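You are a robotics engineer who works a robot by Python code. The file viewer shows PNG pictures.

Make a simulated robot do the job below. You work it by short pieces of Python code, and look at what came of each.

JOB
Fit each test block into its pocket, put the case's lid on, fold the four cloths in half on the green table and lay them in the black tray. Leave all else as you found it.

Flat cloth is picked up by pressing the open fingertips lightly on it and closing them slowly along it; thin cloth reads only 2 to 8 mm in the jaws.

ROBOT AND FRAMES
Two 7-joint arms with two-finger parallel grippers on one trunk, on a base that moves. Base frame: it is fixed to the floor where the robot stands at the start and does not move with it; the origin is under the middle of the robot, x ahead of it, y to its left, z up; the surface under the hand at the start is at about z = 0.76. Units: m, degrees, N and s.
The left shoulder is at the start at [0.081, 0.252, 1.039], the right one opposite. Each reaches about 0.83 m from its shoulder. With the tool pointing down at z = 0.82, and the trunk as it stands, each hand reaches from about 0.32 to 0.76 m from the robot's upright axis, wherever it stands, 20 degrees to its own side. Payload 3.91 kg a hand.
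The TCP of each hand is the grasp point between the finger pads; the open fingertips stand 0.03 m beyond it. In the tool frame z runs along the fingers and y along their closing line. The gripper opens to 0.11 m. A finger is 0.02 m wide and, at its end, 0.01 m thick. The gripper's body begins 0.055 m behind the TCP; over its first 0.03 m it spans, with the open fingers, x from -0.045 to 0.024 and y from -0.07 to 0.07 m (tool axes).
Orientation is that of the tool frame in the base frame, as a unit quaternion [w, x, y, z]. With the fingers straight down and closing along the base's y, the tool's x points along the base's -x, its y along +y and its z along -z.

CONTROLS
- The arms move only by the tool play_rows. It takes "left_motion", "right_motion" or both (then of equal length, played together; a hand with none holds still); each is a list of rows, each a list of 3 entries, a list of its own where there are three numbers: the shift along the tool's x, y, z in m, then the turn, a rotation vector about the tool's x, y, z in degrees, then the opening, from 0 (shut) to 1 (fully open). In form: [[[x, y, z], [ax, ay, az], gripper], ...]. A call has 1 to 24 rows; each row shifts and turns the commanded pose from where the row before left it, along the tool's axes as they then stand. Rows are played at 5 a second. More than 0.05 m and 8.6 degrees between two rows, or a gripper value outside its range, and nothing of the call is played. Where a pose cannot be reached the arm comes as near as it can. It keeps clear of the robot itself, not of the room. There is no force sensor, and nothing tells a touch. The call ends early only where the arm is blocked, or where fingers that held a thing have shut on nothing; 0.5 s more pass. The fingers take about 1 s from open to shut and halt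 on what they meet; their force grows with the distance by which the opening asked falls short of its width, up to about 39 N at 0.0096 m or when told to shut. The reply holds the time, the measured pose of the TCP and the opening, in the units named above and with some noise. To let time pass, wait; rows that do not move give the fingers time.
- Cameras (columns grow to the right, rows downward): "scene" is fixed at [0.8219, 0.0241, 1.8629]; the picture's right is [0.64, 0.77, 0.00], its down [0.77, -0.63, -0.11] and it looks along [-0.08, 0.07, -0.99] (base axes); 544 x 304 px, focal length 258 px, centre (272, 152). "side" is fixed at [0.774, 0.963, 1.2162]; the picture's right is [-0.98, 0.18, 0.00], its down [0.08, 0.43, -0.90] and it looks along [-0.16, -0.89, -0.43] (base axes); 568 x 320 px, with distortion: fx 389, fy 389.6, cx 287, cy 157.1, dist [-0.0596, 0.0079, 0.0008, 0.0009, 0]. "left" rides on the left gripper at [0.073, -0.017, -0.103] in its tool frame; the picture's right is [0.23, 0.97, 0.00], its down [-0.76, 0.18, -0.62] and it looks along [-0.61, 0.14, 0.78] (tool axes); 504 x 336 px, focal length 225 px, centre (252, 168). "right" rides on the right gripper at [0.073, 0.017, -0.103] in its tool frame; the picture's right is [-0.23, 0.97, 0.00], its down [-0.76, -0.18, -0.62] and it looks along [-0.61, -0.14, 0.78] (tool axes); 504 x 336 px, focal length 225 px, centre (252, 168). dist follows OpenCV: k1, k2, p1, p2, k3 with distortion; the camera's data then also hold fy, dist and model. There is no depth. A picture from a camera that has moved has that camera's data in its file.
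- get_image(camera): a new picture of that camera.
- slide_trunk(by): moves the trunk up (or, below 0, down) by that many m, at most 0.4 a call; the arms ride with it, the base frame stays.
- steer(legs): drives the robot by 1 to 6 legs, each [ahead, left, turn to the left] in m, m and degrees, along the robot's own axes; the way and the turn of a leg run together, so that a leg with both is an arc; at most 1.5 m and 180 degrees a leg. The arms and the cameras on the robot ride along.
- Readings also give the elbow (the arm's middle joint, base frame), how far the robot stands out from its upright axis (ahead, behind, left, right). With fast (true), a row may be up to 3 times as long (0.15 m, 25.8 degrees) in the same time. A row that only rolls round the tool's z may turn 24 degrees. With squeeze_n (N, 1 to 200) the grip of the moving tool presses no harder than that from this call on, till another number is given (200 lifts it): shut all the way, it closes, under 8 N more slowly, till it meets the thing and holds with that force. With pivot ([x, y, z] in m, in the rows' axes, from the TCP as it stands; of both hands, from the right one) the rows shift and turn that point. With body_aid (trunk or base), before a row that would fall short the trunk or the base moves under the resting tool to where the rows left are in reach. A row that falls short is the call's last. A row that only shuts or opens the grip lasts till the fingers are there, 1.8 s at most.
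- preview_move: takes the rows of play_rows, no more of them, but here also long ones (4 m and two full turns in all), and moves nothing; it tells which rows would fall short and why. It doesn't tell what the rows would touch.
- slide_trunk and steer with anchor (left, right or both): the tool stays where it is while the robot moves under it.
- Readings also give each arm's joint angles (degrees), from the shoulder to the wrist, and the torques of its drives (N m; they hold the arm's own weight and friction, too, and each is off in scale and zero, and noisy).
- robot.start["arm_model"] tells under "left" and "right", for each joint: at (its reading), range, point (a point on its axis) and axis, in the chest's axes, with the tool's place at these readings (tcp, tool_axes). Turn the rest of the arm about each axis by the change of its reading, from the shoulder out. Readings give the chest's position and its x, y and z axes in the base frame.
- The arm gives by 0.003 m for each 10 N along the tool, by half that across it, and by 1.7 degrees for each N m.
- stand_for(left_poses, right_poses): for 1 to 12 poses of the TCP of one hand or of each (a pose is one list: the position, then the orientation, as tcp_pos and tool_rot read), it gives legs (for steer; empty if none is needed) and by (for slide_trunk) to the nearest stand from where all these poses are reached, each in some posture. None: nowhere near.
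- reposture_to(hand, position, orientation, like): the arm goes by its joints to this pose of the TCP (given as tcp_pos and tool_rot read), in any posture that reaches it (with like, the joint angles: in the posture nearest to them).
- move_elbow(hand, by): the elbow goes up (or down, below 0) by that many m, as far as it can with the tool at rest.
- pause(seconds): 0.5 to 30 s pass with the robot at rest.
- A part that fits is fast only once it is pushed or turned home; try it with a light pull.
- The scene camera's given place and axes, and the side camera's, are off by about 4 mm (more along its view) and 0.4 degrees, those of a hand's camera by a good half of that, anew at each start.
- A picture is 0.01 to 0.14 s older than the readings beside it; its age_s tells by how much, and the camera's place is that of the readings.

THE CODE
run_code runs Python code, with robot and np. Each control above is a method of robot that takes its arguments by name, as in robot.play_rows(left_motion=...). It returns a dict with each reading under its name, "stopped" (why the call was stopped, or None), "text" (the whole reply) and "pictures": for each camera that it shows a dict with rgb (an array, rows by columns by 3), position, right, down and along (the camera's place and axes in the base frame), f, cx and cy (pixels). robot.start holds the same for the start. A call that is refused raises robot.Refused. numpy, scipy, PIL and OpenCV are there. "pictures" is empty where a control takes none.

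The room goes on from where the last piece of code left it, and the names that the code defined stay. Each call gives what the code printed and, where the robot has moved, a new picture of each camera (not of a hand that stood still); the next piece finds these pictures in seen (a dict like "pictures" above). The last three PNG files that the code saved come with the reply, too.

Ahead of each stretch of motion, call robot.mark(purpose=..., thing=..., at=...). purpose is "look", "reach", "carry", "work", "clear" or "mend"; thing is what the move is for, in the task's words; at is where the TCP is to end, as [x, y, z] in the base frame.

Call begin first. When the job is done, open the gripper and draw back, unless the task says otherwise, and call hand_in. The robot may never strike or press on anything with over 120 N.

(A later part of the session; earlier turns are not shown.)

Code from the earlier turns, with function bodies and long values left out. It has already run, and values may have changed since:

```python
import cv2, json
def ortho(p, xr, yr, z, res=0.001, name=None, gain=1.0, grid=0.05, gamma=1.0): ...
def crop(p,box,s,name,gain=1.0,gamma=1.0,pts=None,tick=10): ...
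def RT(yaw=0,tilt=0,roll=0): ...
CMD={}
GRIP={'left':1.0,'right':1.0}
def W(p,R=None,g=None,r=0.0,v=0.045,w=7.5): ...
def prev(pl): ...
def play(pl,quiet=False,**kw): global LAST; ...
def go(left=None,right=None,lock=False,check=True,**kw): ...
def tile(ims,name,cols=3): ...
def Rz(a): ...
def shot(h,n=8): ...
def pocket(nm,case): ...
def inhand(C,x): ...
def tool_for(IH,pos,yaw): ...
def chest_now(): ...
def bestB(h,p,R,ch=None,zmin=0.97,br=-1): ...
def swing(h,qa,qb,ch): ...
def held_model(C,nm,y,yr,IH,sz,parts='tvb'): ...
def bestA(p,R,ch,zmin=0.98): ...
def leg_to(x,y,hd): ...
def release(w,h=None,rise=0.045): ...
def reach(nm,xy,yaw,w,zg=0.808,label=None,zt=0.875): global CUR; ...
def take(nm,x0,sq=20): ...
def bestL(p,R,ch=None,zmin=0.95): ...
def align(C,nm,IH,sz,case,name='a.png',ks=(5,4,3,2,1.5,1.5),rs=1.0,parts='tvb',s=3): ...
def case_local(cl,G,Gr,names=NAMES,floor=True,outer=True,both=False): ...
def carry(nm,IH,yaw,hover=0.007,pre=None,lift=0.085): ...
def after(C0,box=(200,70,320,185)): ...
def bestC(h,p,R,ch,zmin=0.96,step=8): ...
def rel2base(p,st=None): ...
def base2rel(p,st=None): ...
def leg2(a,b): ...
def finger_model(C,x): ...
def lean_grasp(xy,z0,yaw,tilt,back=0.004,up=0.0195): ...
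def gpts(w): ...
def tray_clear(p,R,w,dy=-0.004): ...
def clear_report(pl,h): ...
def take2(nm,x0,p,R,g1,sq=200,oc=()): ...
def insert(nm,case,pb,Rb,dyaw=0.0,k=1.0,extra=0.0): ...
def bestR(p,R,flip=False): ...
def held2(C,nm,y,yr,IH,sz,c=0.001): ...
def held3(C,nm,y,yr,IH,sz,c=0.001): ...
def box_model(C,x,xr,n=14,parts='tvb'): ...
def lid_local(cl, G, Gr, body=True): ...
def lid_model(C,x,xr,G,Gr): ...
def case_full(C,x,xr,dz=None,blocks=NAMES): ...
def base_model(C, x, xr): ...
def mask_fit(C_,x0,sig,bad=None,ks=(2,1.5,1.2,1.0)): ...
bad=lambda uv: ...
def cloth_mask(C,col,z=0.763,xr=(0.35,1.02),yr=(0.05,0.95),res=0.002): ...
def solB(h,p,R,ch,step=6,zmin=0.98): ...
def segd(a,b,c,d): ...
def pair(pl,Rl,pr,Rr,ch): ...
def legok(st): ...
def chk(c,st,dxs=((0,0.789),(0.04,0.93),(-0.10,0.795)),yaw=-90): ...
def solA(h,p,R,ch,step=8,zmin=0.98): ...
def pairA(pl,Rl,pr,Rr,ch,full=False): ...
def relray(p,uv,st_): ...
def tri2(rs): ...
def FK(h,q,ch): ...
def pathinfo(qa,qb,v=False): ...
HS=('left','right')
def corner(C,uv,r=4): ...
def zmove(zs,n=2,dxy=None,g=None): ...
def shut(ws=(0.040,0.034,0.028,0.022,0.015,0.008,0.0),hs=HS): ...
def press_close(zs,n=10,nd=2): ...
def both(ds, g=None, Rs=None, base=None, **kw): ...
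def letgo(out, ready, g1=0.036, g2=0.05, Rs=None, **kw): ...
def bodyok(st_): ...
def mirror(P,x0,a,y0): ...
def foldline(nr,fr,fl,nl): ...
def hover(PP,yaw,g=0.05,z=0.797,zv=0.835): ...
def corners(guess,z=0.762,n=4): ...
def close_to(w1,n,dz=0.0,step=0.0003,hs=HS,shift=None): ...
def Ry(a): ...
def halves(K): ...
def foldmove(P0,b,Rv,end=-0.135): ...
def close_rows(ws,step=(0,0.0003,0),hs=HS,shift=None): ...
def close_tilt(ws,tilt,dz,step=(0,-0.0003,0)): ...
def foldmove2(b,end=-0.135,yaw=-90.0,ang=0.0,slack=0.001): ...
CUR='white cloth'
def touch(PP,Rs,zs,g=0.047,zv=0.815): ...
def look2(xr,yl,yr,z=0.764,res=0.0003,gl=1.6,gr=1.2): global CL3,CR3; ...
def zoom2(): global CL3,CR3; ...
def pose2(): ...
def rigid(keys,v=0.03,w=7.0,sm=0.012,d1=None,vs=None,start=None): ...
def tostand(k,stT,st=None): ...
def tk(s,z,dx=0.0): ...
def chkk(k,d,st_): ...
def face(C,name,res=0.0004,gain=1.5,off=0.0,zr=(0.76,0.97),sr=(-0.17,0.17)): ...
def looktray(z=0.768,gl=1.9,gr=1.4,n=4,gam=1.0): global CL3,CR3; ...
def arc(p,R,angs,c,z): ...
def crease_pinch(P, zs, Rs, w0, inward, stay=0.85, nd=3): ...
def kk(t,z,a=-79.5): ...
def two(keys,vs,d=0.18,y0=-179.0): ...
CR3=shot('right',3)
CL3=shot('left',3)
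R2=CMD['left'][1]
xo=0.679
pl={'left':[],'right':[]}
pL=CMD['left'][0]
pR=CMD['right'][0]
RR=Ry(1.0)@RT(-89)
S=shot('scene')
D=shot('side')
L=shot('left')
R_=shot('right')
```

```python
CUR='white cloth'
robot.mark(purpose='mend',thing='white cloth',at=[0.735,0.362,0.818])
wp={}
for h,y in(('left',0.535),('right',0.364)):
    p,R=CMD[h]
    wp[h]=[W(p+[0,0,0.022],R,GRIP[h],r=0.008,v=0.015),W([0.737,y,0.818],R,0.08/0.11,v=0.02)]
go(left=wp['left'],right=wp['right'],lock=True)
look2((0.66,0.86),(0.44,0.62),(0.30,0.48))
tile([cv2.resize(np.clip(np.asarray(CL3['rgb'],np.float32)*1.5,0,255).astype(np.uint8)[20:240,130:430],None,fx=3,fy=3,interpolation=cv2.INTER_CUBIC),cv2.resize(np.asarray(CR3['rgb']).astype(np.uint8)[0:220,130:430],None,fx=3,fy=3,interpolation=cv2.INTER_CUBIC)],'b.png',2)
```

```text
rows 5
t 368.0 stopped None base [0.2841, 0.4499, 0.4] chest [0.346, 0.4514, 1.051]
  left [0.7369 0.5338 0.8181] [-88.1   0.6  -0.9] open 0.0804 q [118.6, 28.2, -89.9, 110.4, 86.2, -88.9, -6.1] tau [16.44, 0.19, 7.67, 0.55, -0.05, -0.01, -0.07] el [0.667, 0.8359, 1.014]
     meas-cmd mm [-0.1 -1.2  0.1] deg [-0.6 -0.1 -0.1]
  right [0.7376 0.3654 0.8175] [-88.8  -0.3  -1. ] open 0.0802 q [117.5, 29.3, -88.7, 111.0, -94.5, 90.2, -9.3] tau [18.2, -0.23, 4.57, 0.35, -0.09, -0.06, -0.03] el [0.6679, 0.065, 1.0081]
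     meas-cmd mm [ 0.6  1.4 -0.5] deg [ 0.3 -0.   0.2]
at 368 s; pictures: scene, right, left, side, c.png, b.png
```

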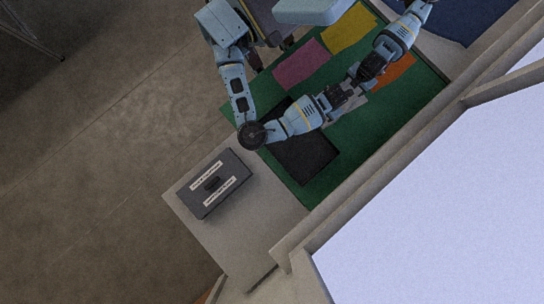

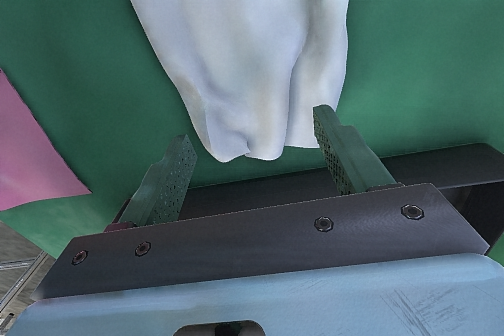

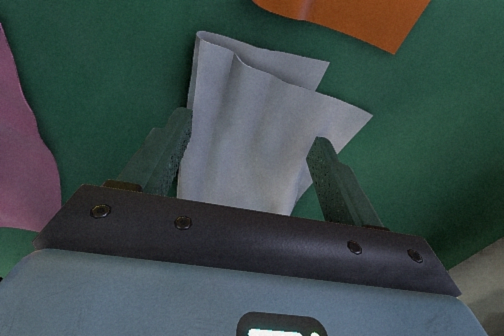

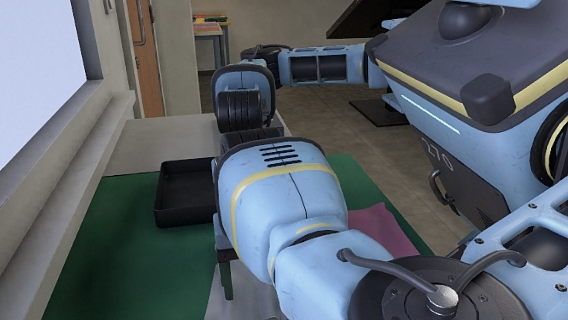

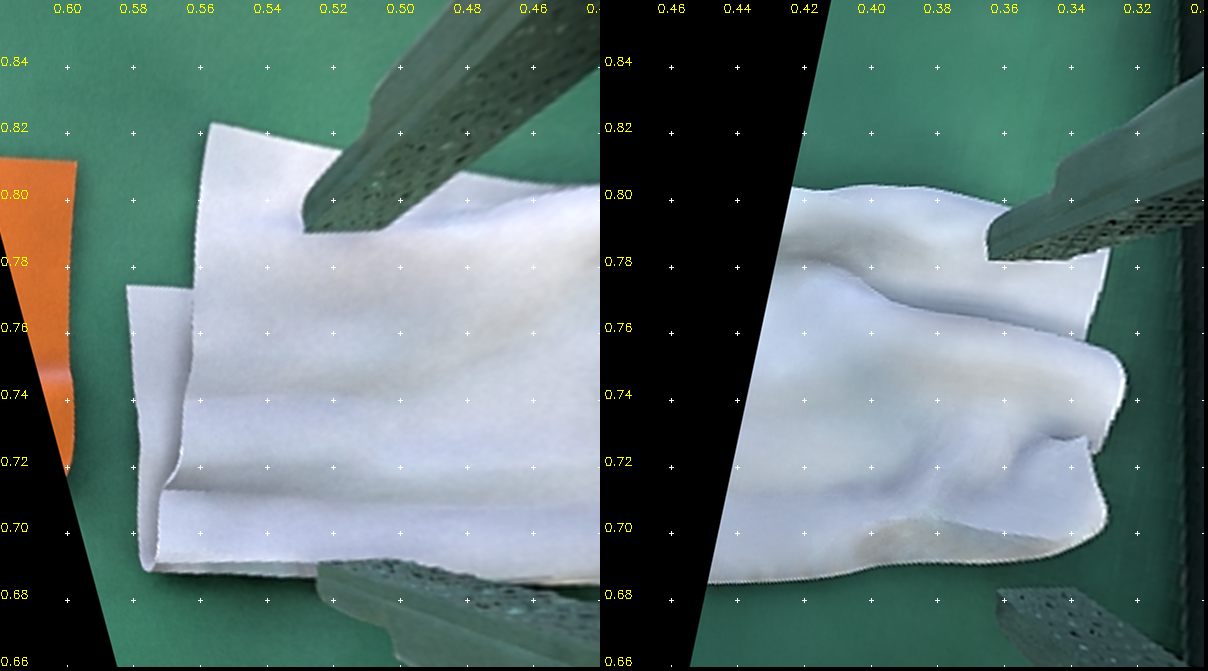

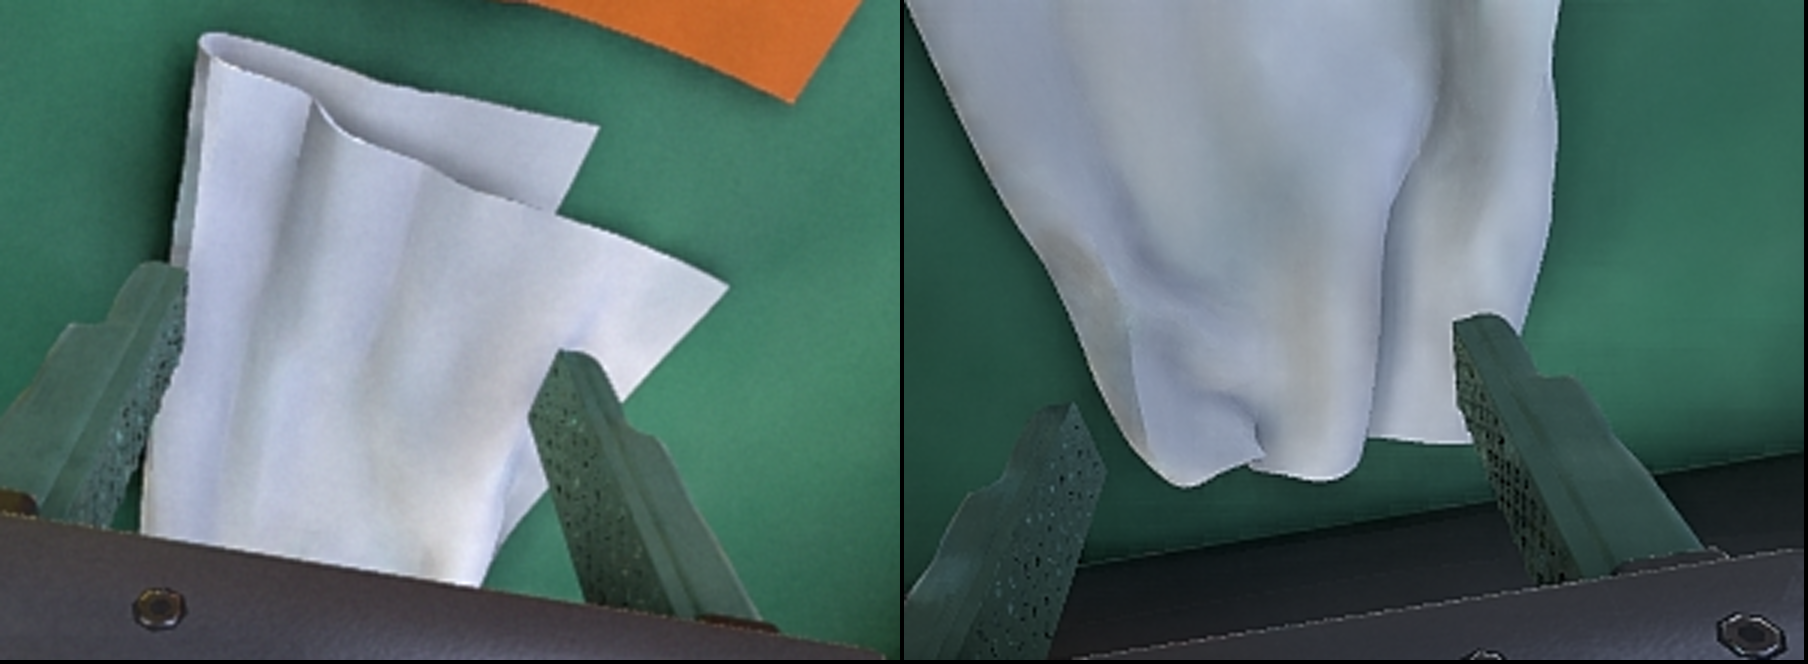

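```python
NF={'left':0.701,'right':0.703}; FF={'left':0.794,'right':0.777}; YY={'left':0.533,'right':0.366}
Rs={'left':Ry(1.2)@RT(-90),'right':Ry(0.7)@RT(-90)}
zs={'left':0.7865,'right':0.7877}
robot.mark(purpose='mend',thing='white cloth',at=[0.74,0.366,0.788])
wp={}
for h in HS:
    c=(NF[h]+FF[h])/2+0.0005; w=FF[h]-NF[h]
    wp[h]=[W([c,YY[h],0.810],Rs[h],w/0.11,r=0.004,v=0.008),W([c,YY[h],zs[h]+0.007],Rs[h],w/0.11,v=0.010),W([c,YY[h],zs[h]],Rs[h],w/0.11,v=0.004)]
go(left=wp['left'],right=wp['right'],lock=True)
def lookw(gl=1.4):
    look2((0.66,0.87),(0.44,0.62),(0.30,0.48),gl=gl)
    tile([cv2.resize(np.clip(np.asarray(CL3['rgb'],np.float32)*1.5,0,255).astype(np.uint8)[20:240,130:430],None,fx=3,fy=3,interpolation=cv2.INTER_CUBIC),cv2.resize(np.asarray(CR3['rgb']).astype(np.uint8)[0:220,130:430],None,fx=3,fy=3,interpolation=cv2.INTER_CUBIC)],'b.png',2)
lookw()
```

```text
rows 7
t 369.6 stopped None base [0.2841, 0.4499, 0.4] chest [0.3452, 0.4515, 1.0514]
  left [0.7478 0.5326 0.7893] [-90.    0.6  -0.7] open 0.0934 q [116.8, 27.2, -92.7, 107.1, 83.4, -85.8, -10.1] tau [14.21, 0.0, 5.89, 0.44, 0.01, 0.23, -0.12] el [0.6681, 0.8311, 1.003]
     meas-cmd mm [-0.2 -0.4  2.8] deg [-0.6 -0.5  0. ]
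  right [0.7408 0.3669 0.7903] [-90.   -0.1  -0.6] open 0.0738 q [115.6, 28.6, -91.3, 109.5, -97.6, 87.5, -8.6] tau [13.83, -1.04, 3.09, -0.27, -0.21, -0.25, -0.07] el [0.668, 0.068, 0.997]
     meas-cmd mm [0.3 0.9 2.6] deg [ 0.1 -0.1 -0. ]
at 370 s; pictures: scene, right, left, side, c.png, b.png
```

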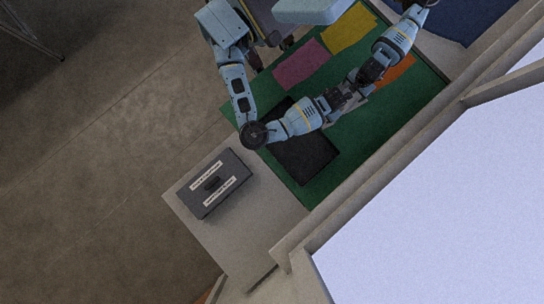

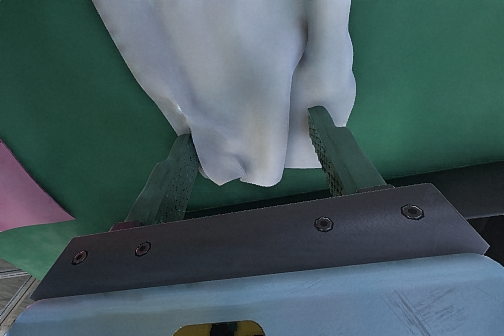

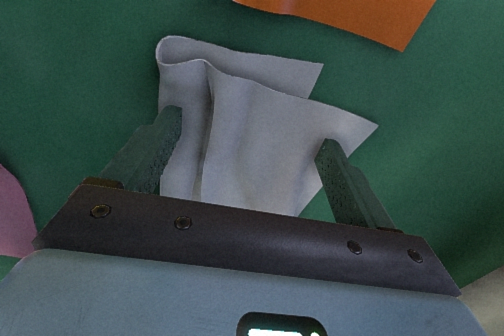

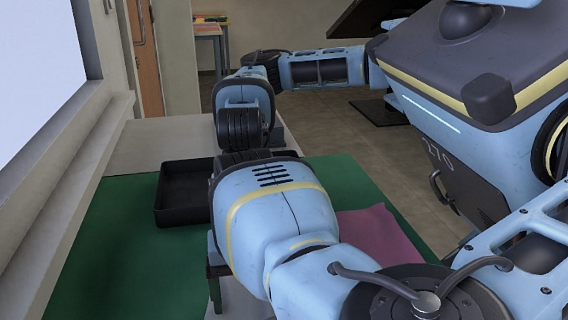

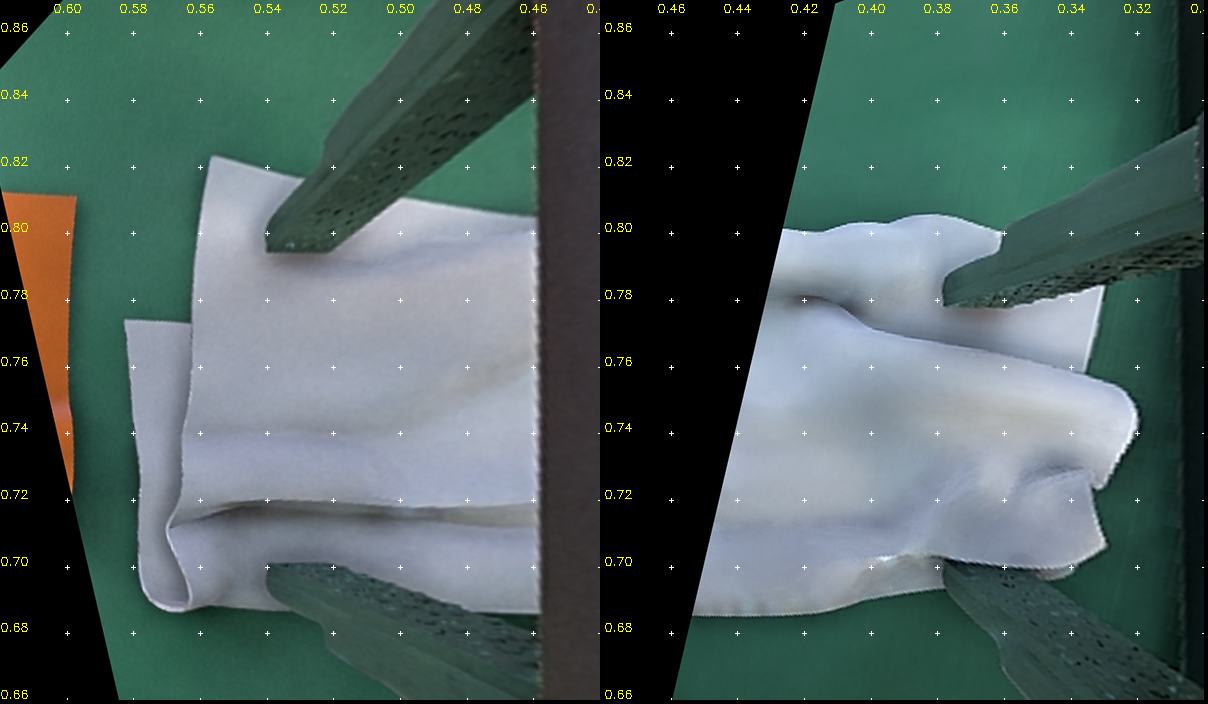

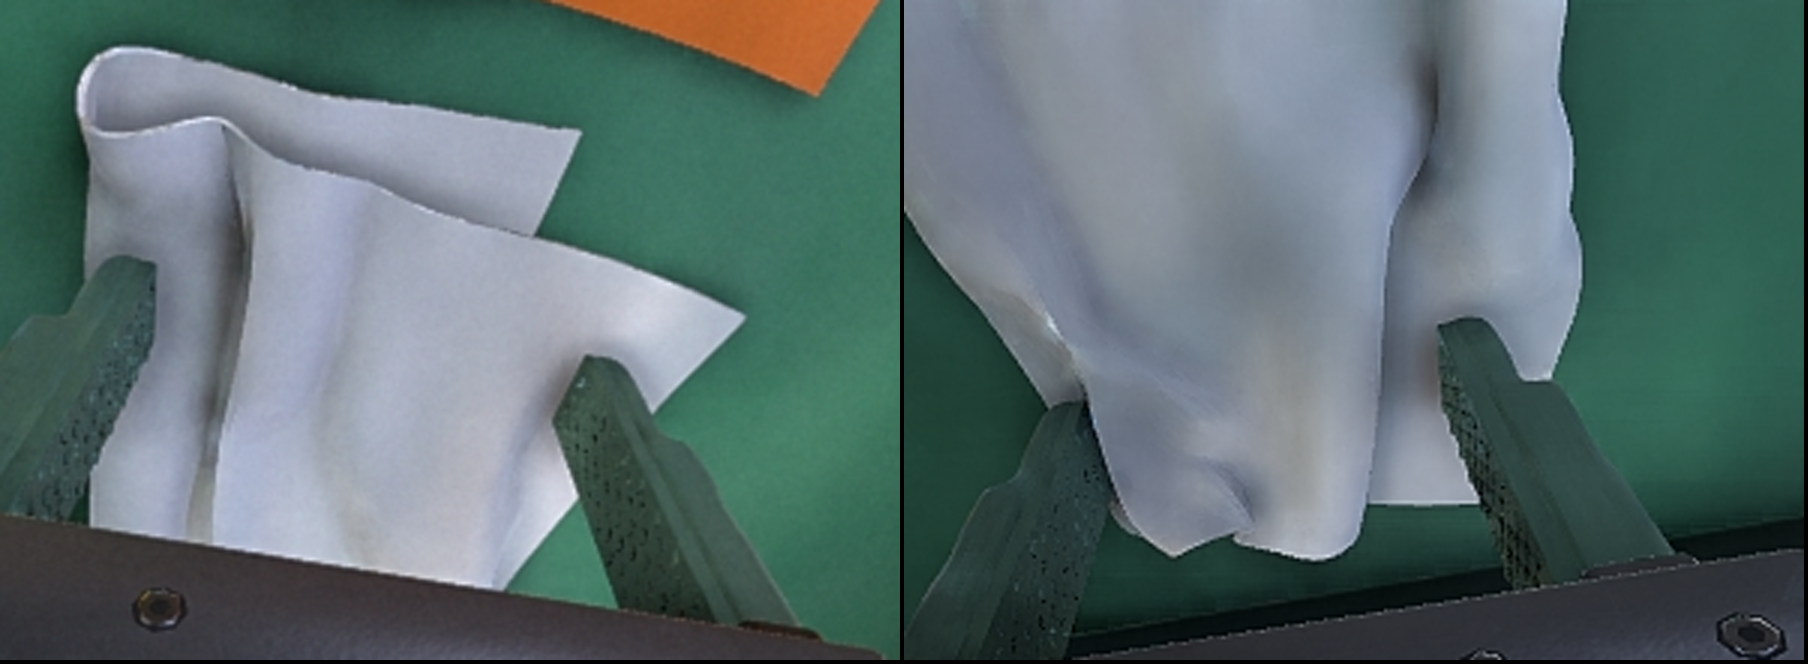

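```python
robot.mark(purpose='mend',thing='white cloth',at=[0.758,0.366,0.788])
pl={}
for h in HS:
    p,R=CMD[h]; w0=GRIP[h]*0.11; n=5
    pl[h]=[(p+np.array([(0.11-w0)/2*s,0,0]),R,(w0+(0.11-w0)*s)/0.11) for s in np.linspace(0,1,n+1)[1:]]
    pl[h]=[(a,b,min(1.0,c)) for a,b,c in pl[h]]
play(pl); lookw()
```

```text
rows 5
t 371.0 stopped None base [0.2841, 0.4499, 0.4] chest [0.3444, 0.4517, 1.0514]
  left [0.754  0.5321 0.7893] [-90.2   0.6  -0.8] open 0.1096 q [116.8, 26.8, -92.5, 105.4, 83.7, -85.9, -11.4] tau [16.18, 0.19, 6.17, -0.94, -0.61, 0.23, -0.17] el [0.6689, 0.8281, 1.0021]
     meas-cmd mm [-2.5 -0.9  2.8] deg [-0.6 -0.4 -0.2]
  right [0.7565 0.3679 0.7905] [-89.8  -0.2  -0.3] open 0.1094 q [115.7, 27.8, -91.0, 106.0, -97.5, 87.3, -11.5] tau [16.33, 0.97, 3.86, -1.6, -0.76, -0.21, -0.06] el [0.67, 0.072, 0.997]
     meas-cmd mm [-2.   1.9  2.8] deg [ 0.2 -0.4  0.2]
at 371 s; pictures: scene, right, left, side, c.png, b.png
```

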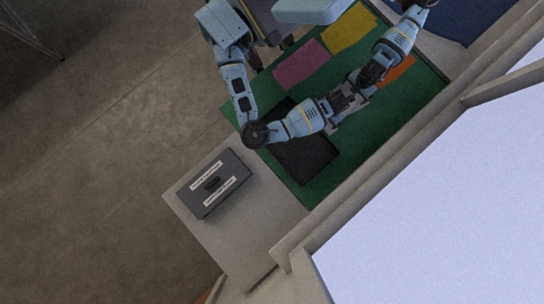

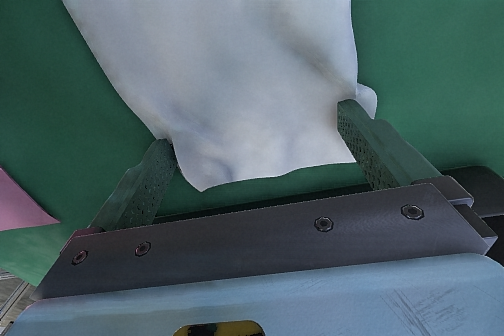

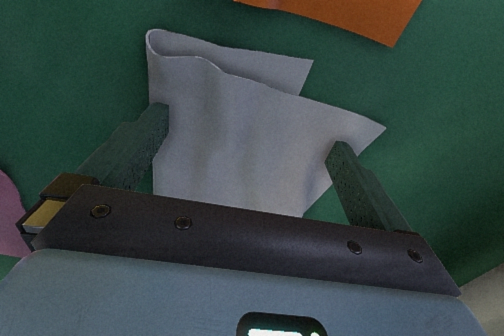

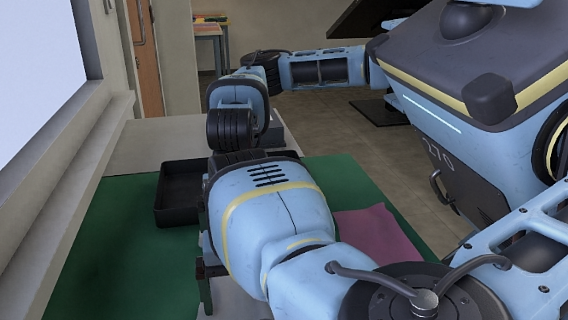

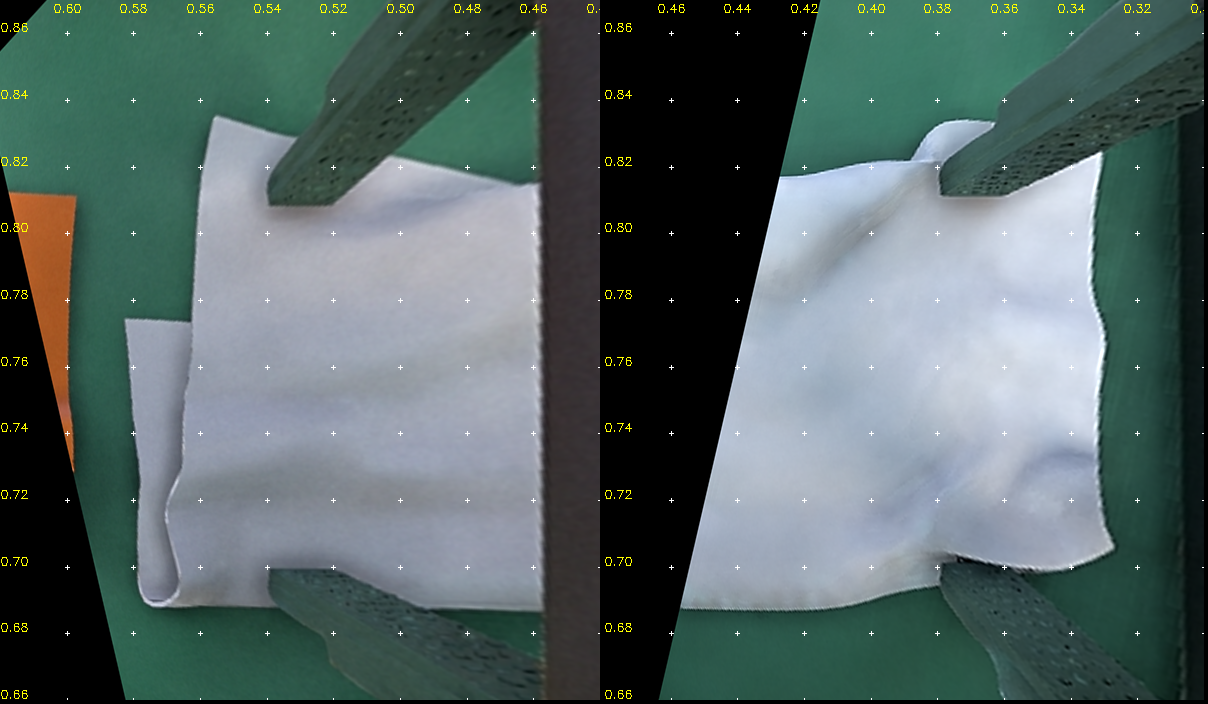

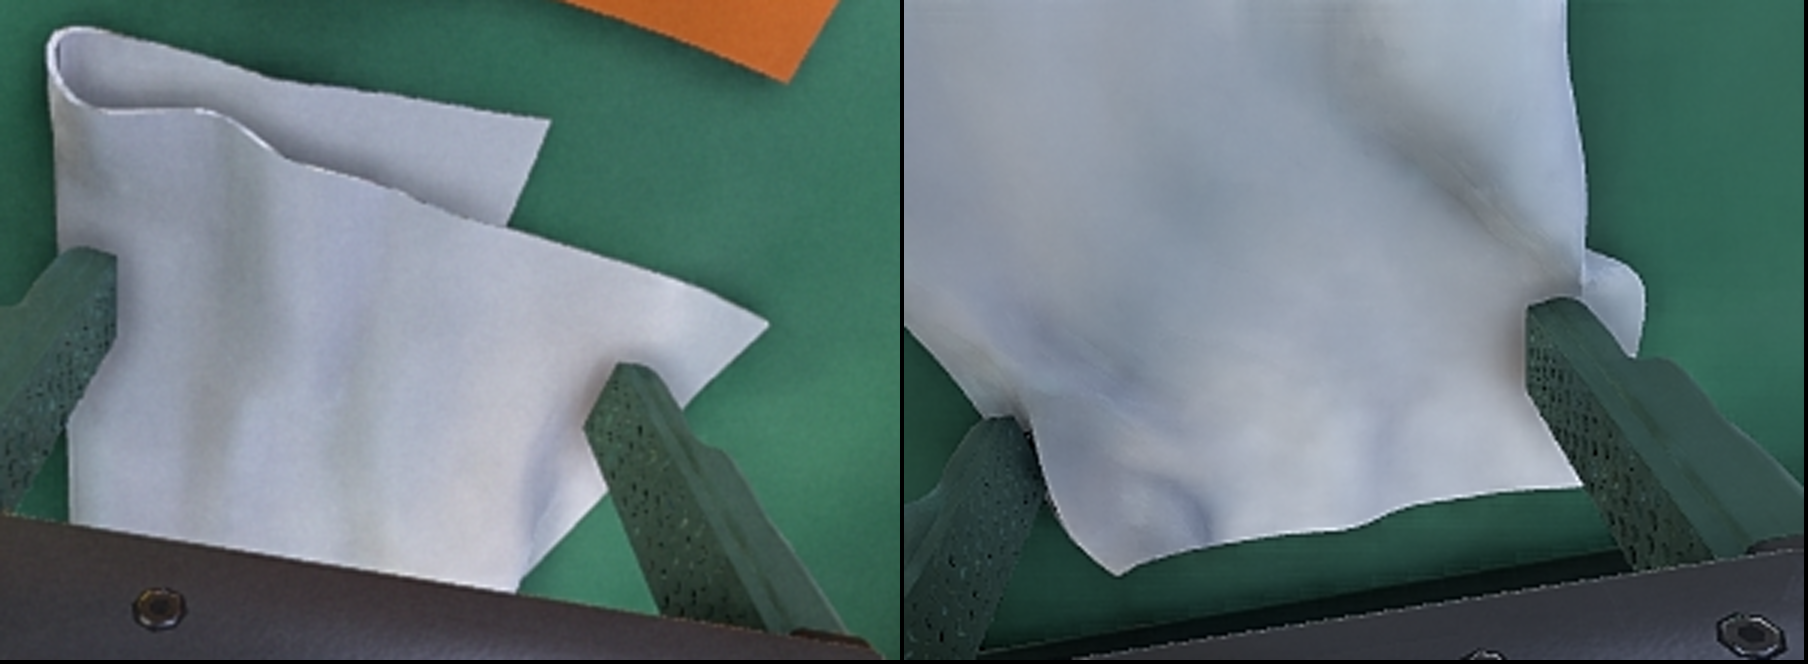

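```python
def tiltpose(piv,w,th,yaw=-90):
    t=np.radians(th); e=np.array([np.cos(t),0,-np.sin(t)]); d=np.array([-np.sin(t),0,-np.cos(t)])
    return (piv-0.03*d+(w/2+0.005)*e+[0,0,0.005*max(0,-np.sin(t))],Ry(th)@RT(yaw),min(1.0,w/0.11))
PIV={}; WF={'left':0.031,'right':0.035}; TF={'left':0.8,'right':0.5}
for h in HS:
    p,R=CMD[h]; th={'left':1.2,'right':0.7}[h]; t=np.radians(th); e=np.array([np.cos(t),0,-np.sin(t)]); d=np.array([-np.sin(t),0,-np.cos(t)])
    PIV[h]=p+0.03*d-0.06*e; PIV[h][0]-=0.001; PIV[h][2]=min(PIV[h][2],zs[h]-0.03+0.001)
print(PIV)
pl={}
for h in HS:
    wf=WF[h]; ws=[0.11,0.11]+list(np.linspace(0.11,wf,8)[1:])+[wf,wf,wf]
    ths=[-1.5,-4.5,-6,-7,-7.5,-8,-8,-8,-8,-5.5,-2,TF[h]]
    pl[h]=[tiltpose(PIV[h],w,t) for w,t in zip(ws,ths)]
    pl[h][-1]=(np.r_[pl[h][-1][0][:2],{'left':0.7875,'right':0.788}[h]],)+pl[h][-1][1:]
    print([np.round(a[0],4).tolist() for a in pl[h]])
print(prev(pl))
```

```text
{'left': array([0.6949, 0.533 , 0.7575]), 'right': array([0.6971, 0.366 , 0.7584])}
[[0.7541, 0.533, 0.7892], [0.7523, 0.533, 0.7925], [0.7458, 0.533, 0.7935], [0.7396, 0.533, 0.7938], [0.7337, 0.533, 0.7935], [0.7278, 0.533, 0.7931], [0.7222, 0.533, 0.7923], [0.7166, 0.533, 0.7915], [0.711, 0.533, 0.7908], [0.7124, 0.533, 0.7898], [0.7143, 0.533, 0.7884], [0.7158, 0.533, 0.7875]]
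[[0.7563, 0.366, 0.7901], [0.7546, 0.366, 0.7934], [0.7483, 0.366, 0.7945], [0.7424, 0.366, 0.7948], [0.7368, 0.366, 0.7946], [0.7312, 0.366, 0.7942], [0.7259, 0.366, 0.7935], [0.7205, 0.366, 0.7927], [0.7152, 0.366, 0.792], [0.7167, 0.366, 0.7909], [0.7186, 0.366, 0.7894], [0.7199, 0.366, 0.788]]
every row is in reach
at 371 s; pictures: scene, side
```

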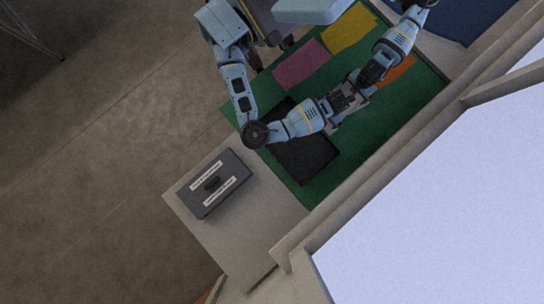

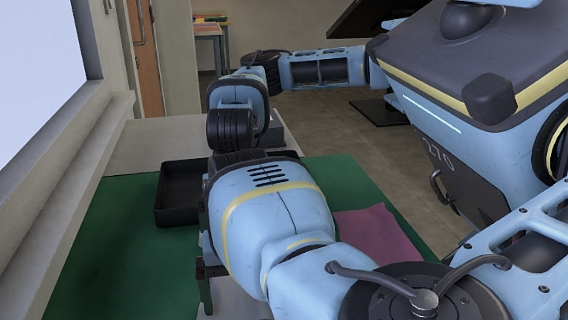

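```python
robot.mark(purpose='reach',thing='white cloth',at=pl['right'][-1][0].tolist())
play(pl); lookw()
```

```text
rows 12
t 373.7 stopped None base [0.2841, 0.4499, 0.4] chest [0.3453, 0.4516, 1.0513]
  left [0.716  0.5323 0.7896] [-90.    0.6  -0.4] open 0.0308 q [116.7, 28.5, -93.1, 114.1, 82.4, -86.1, -4.4] tau [13.76, 0.03, 5.61, 1.19, 0.31, -0.06, -0.09] el [0.665, 0.8379, 1.0009]
     meas-cmd mm [ 0.2 -0.7  2.1] deg [-0.6 -0.4  0. ]
  right [0.7199 0.367  0.7906] [-90.1  -0.2  -0.2] open 0.0332 q [114.9, 29.5, -90.9, 114.2, -98.7, 88.2, -4.8] tau [14.06, -0.86, 3.03, 0.33, -0.05, -0.14, -0.07] el [0.6649, 0.0631, 0.994]
     meas-cmd mm [0.  1.  2.6] deg [ 0.2 -0.3 -0.1]
at 374 s; pictures: scene, right, left, side, c.png, b.png
```

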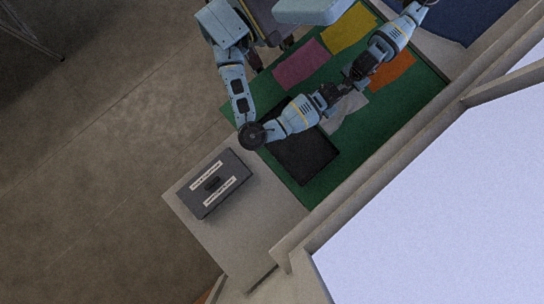

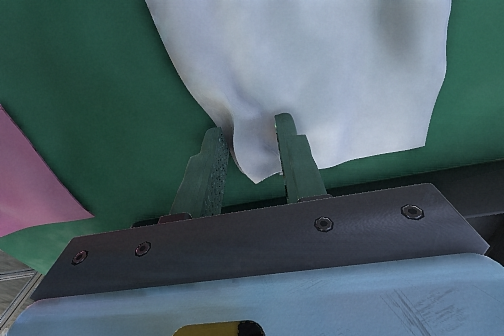

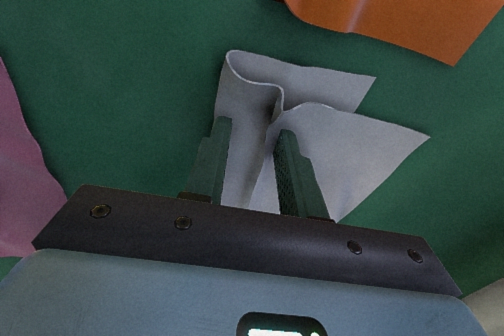

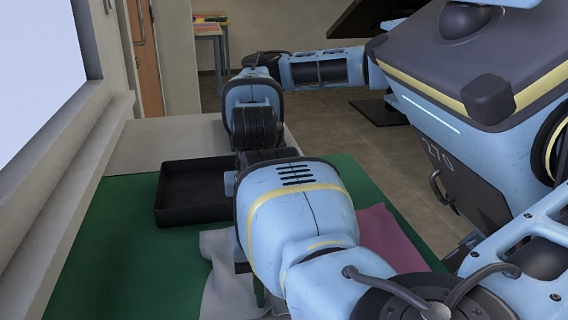

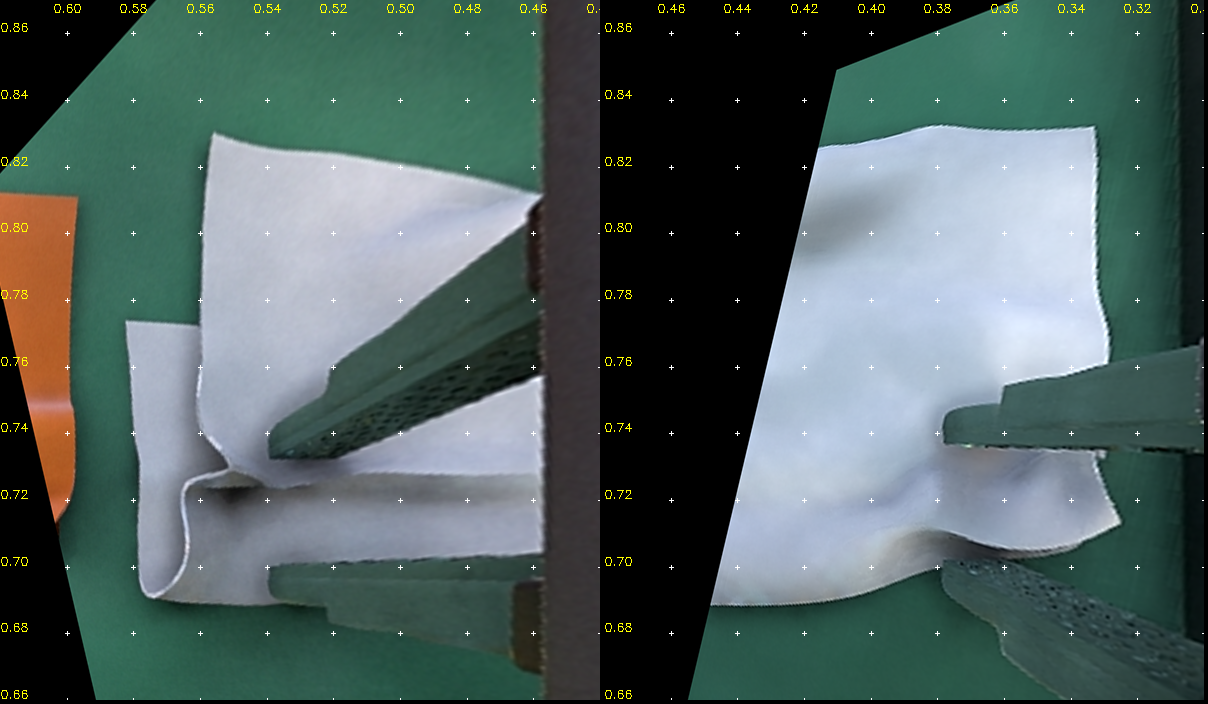

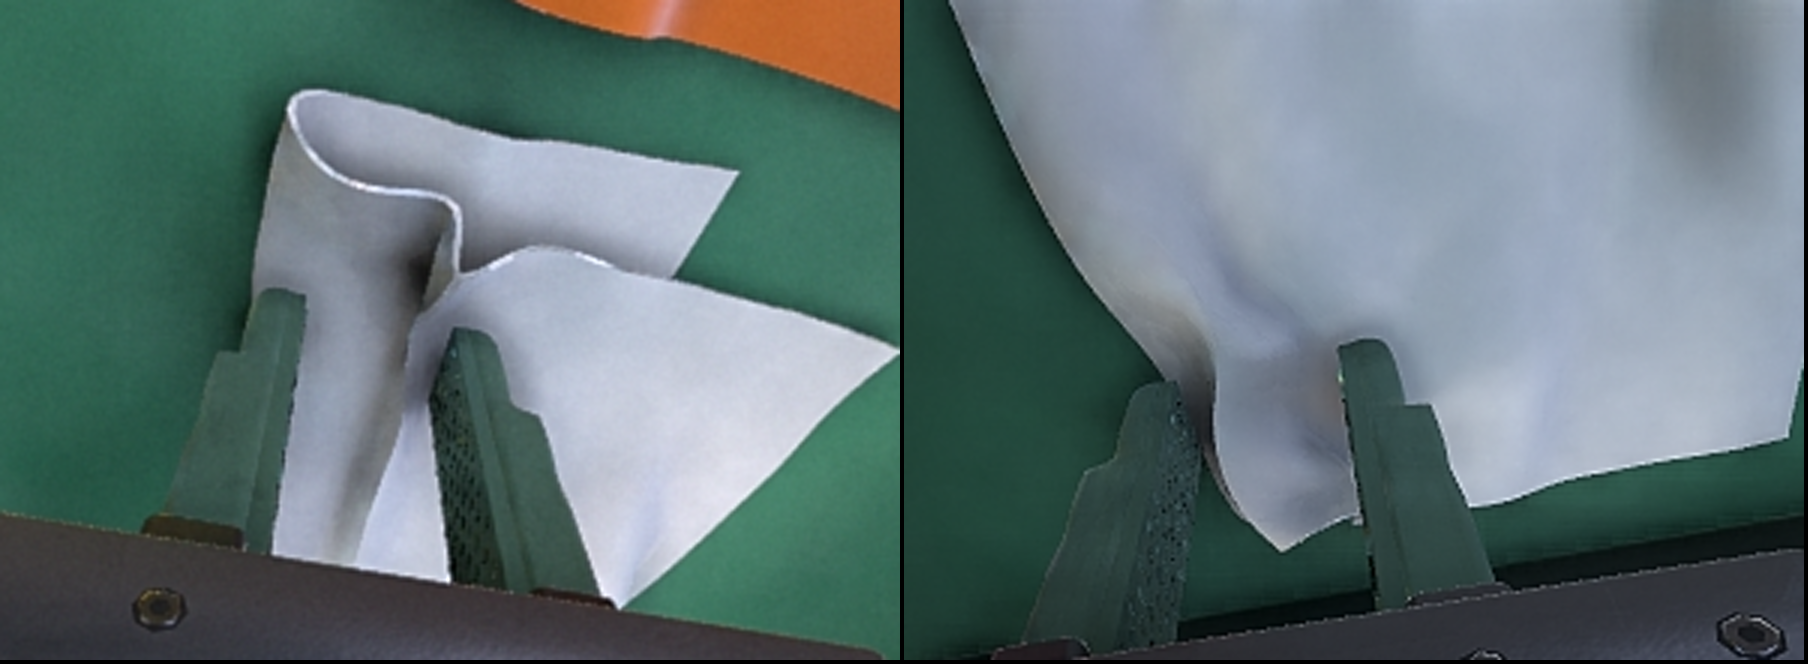

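```python
NF={'left':0.779,'right':0.784}; FF={'left':0.8135,'right':0.8195}; YY={'left':0.535,'right':0.359}
Rs={'left':Ry(1.2)@RT(-90),'right':Ry(0.5)@RT(-90)}
zs={'left':0.7862,'right':0.7873}
robot.mark(purpose='reach',thing='white cloth, top hem',at=[0.802,0.359,0.7873])
wp={}
for h in HS:
    p,R=CMD[h]; c=(NF[h]+FF[h])/2+0.0005; w=FF[h]-NF[h]
    wp[h]=[W(p+[0,0,0.034],R,GRIP[h],r=0.015,v=0.016),W([c,YY[h],0.818],Rs[h],w/0.11,r=0.015,v=0.028),W([c,YY[h],zs[h]+0.007],Rs[h],w/0.11,v=0.014),W([c,YY[h],zs[h]],Rs[h],w/0.11,v=0.004)]
go(left=wp['left'],right=wp['right'],lock=True)
lookw()
```

```text
rows 10
t 376.1 stopped None base [0.2841, 0.4499, 0.4] chest [0.3451, 0.4516, 1.0513]
  left [0.7967 0.5336 0.789 ] [-89.8   0.4  -0.9] open 0.0338 q [117.1, 24.4, -91.9, 95.7, 84.7, -86.0, -18.7] tau [16.38, -1.14, 6.1, 0.29, 0.01, 0.07, -0.1] el [0.6741, 0.8159, 1.0031]
     meas-cmd mm [-0.  -1.4  2.8] deg [-0.4 -0.3  0.2]
  right [0.8031 0.3605 0.79  ] [-90.   -0.2  -0.2] open 0.0332 q [116.0, 26.1, -90.3, 96.1, -96.8, 87.2, -19.6] tau [16.46, 0.02, 3.29, 0.11, 0.05, -0.18, -0.05] el [0.6742, 0.081, 0.9982]
     meas-cmd mm [0.9 1.5 2.7] deg [ 0.2 -0.3 -0. ]
at 376 s; pictures: scene, right, left, side, c.png, b.png
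```

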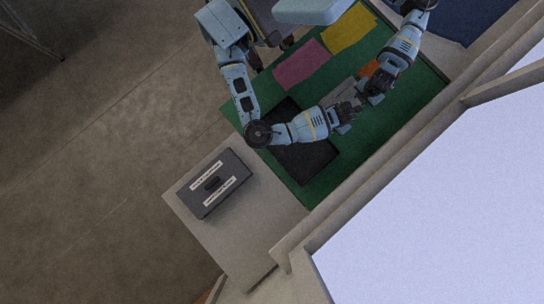

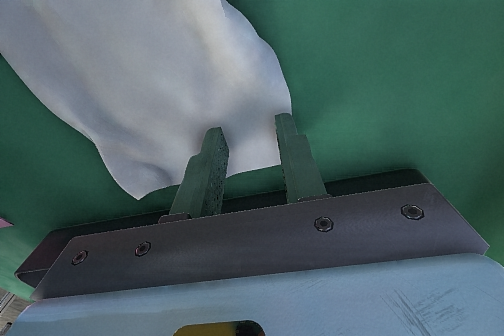

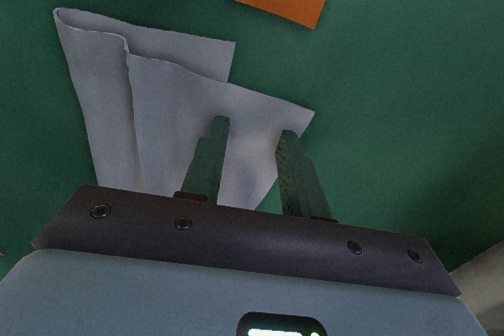

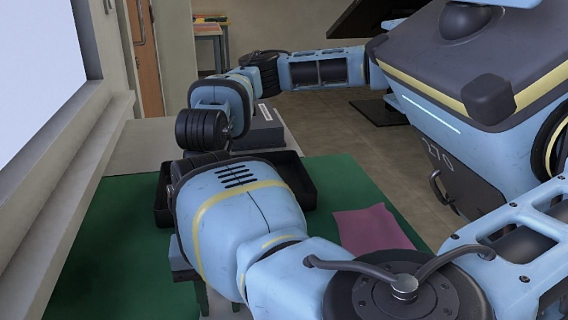

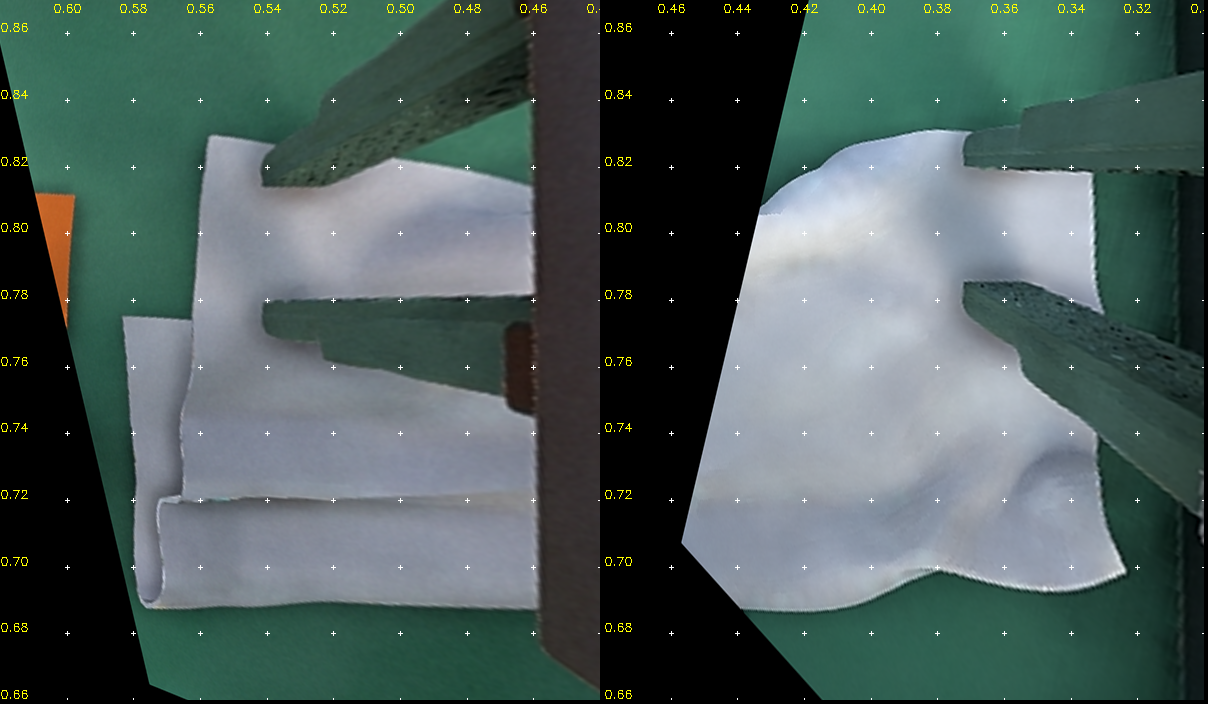

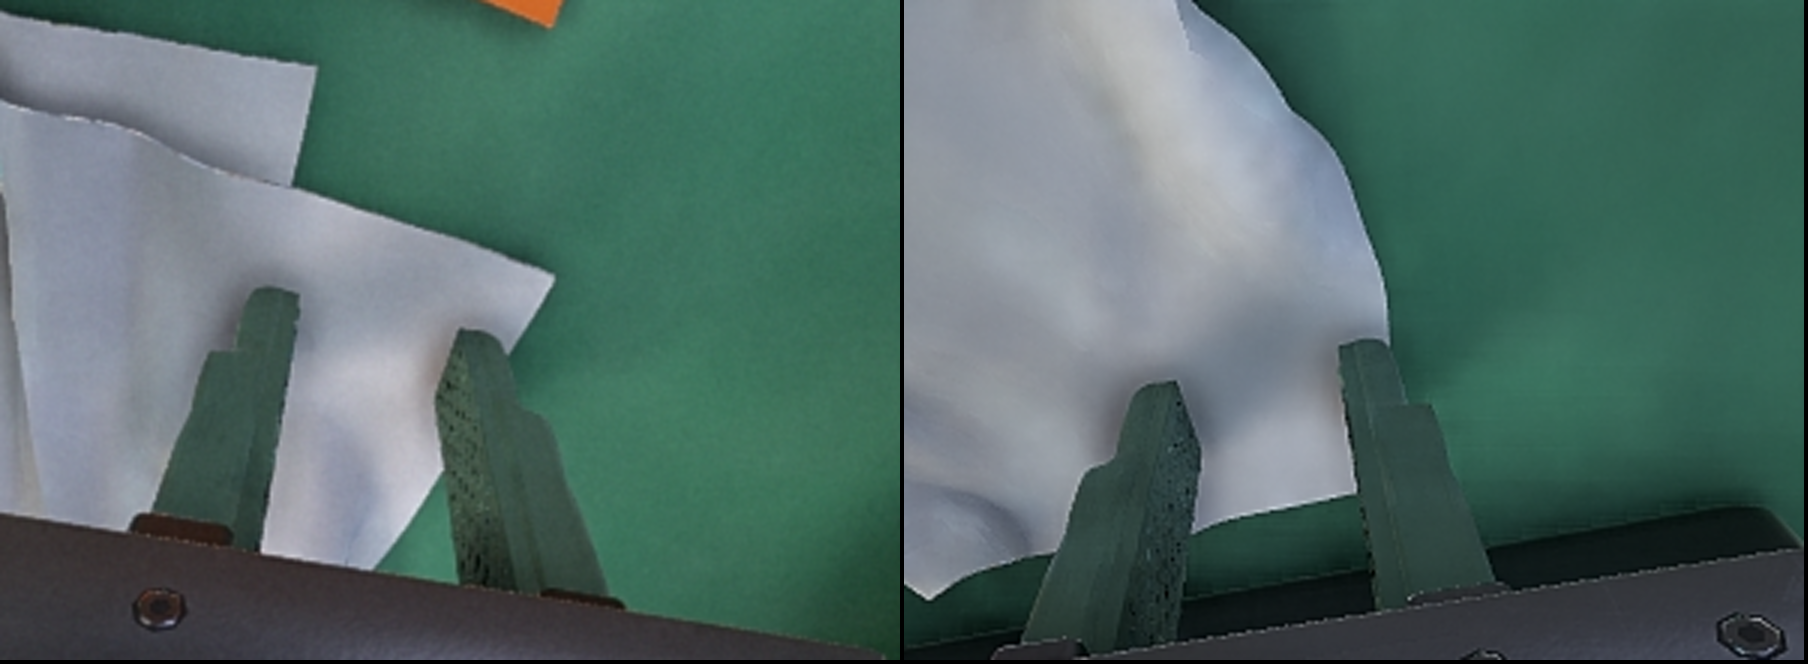

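```python
robot.mark(purpose='reach',thing='white cloth, top hem',at=[0.788,0.359,0.7873])
ws=[0.030,0.026,0.022,0.017,0.012,0.006,0.0]
pl={}
for h in HS:
    p,R=CMD[h]; w0=GRIP[h]*0.11
    pl[h]=[(p+np.array([-0.85*(w0-max(w,0.002))/2,0,0]),R,w/0.11) for w in ws]
play(pl); lookw()
```

```text
rows 7
t 377.9 stopped None base [0.2841, 0.4499, 0.4] chest [0.3461, 0.4514, 1.0507]
  left [0.786  0.5337 0.7888] [-90.    0.5  -0.8] open 0.0014 q [116.9, 25.4, -91.8, 98.7, 84.2, -86.0, -16.7] tau [13.92, 0.38, 5.37, 1.25, 0.9, -0.46, -0.08] el [0.6719, 0.821, 1.0022]
     meas-cmd mm [ 3.1 -1.3  2.6] deg [-0.5 -0.4  0. ]
  right [0.7912 0.3607 0.7896] [-90.2  -0.4   0.2] open 0.0022 q [115.8, 27.2, -90.2, 99.5, -97.5, 87.0, -17.0] tau [13.87, -1.36, 3.01, 1.21, 0.58, 0.13, 0.01] el [0.671, 0.075, 0.9981]
     meas-cmd mm [3.2 1.7 2.3] deg [ 0.4 -0.7 -0.2]
at 378 s; pictures: scene, right, left, side, c.png, b.png
```

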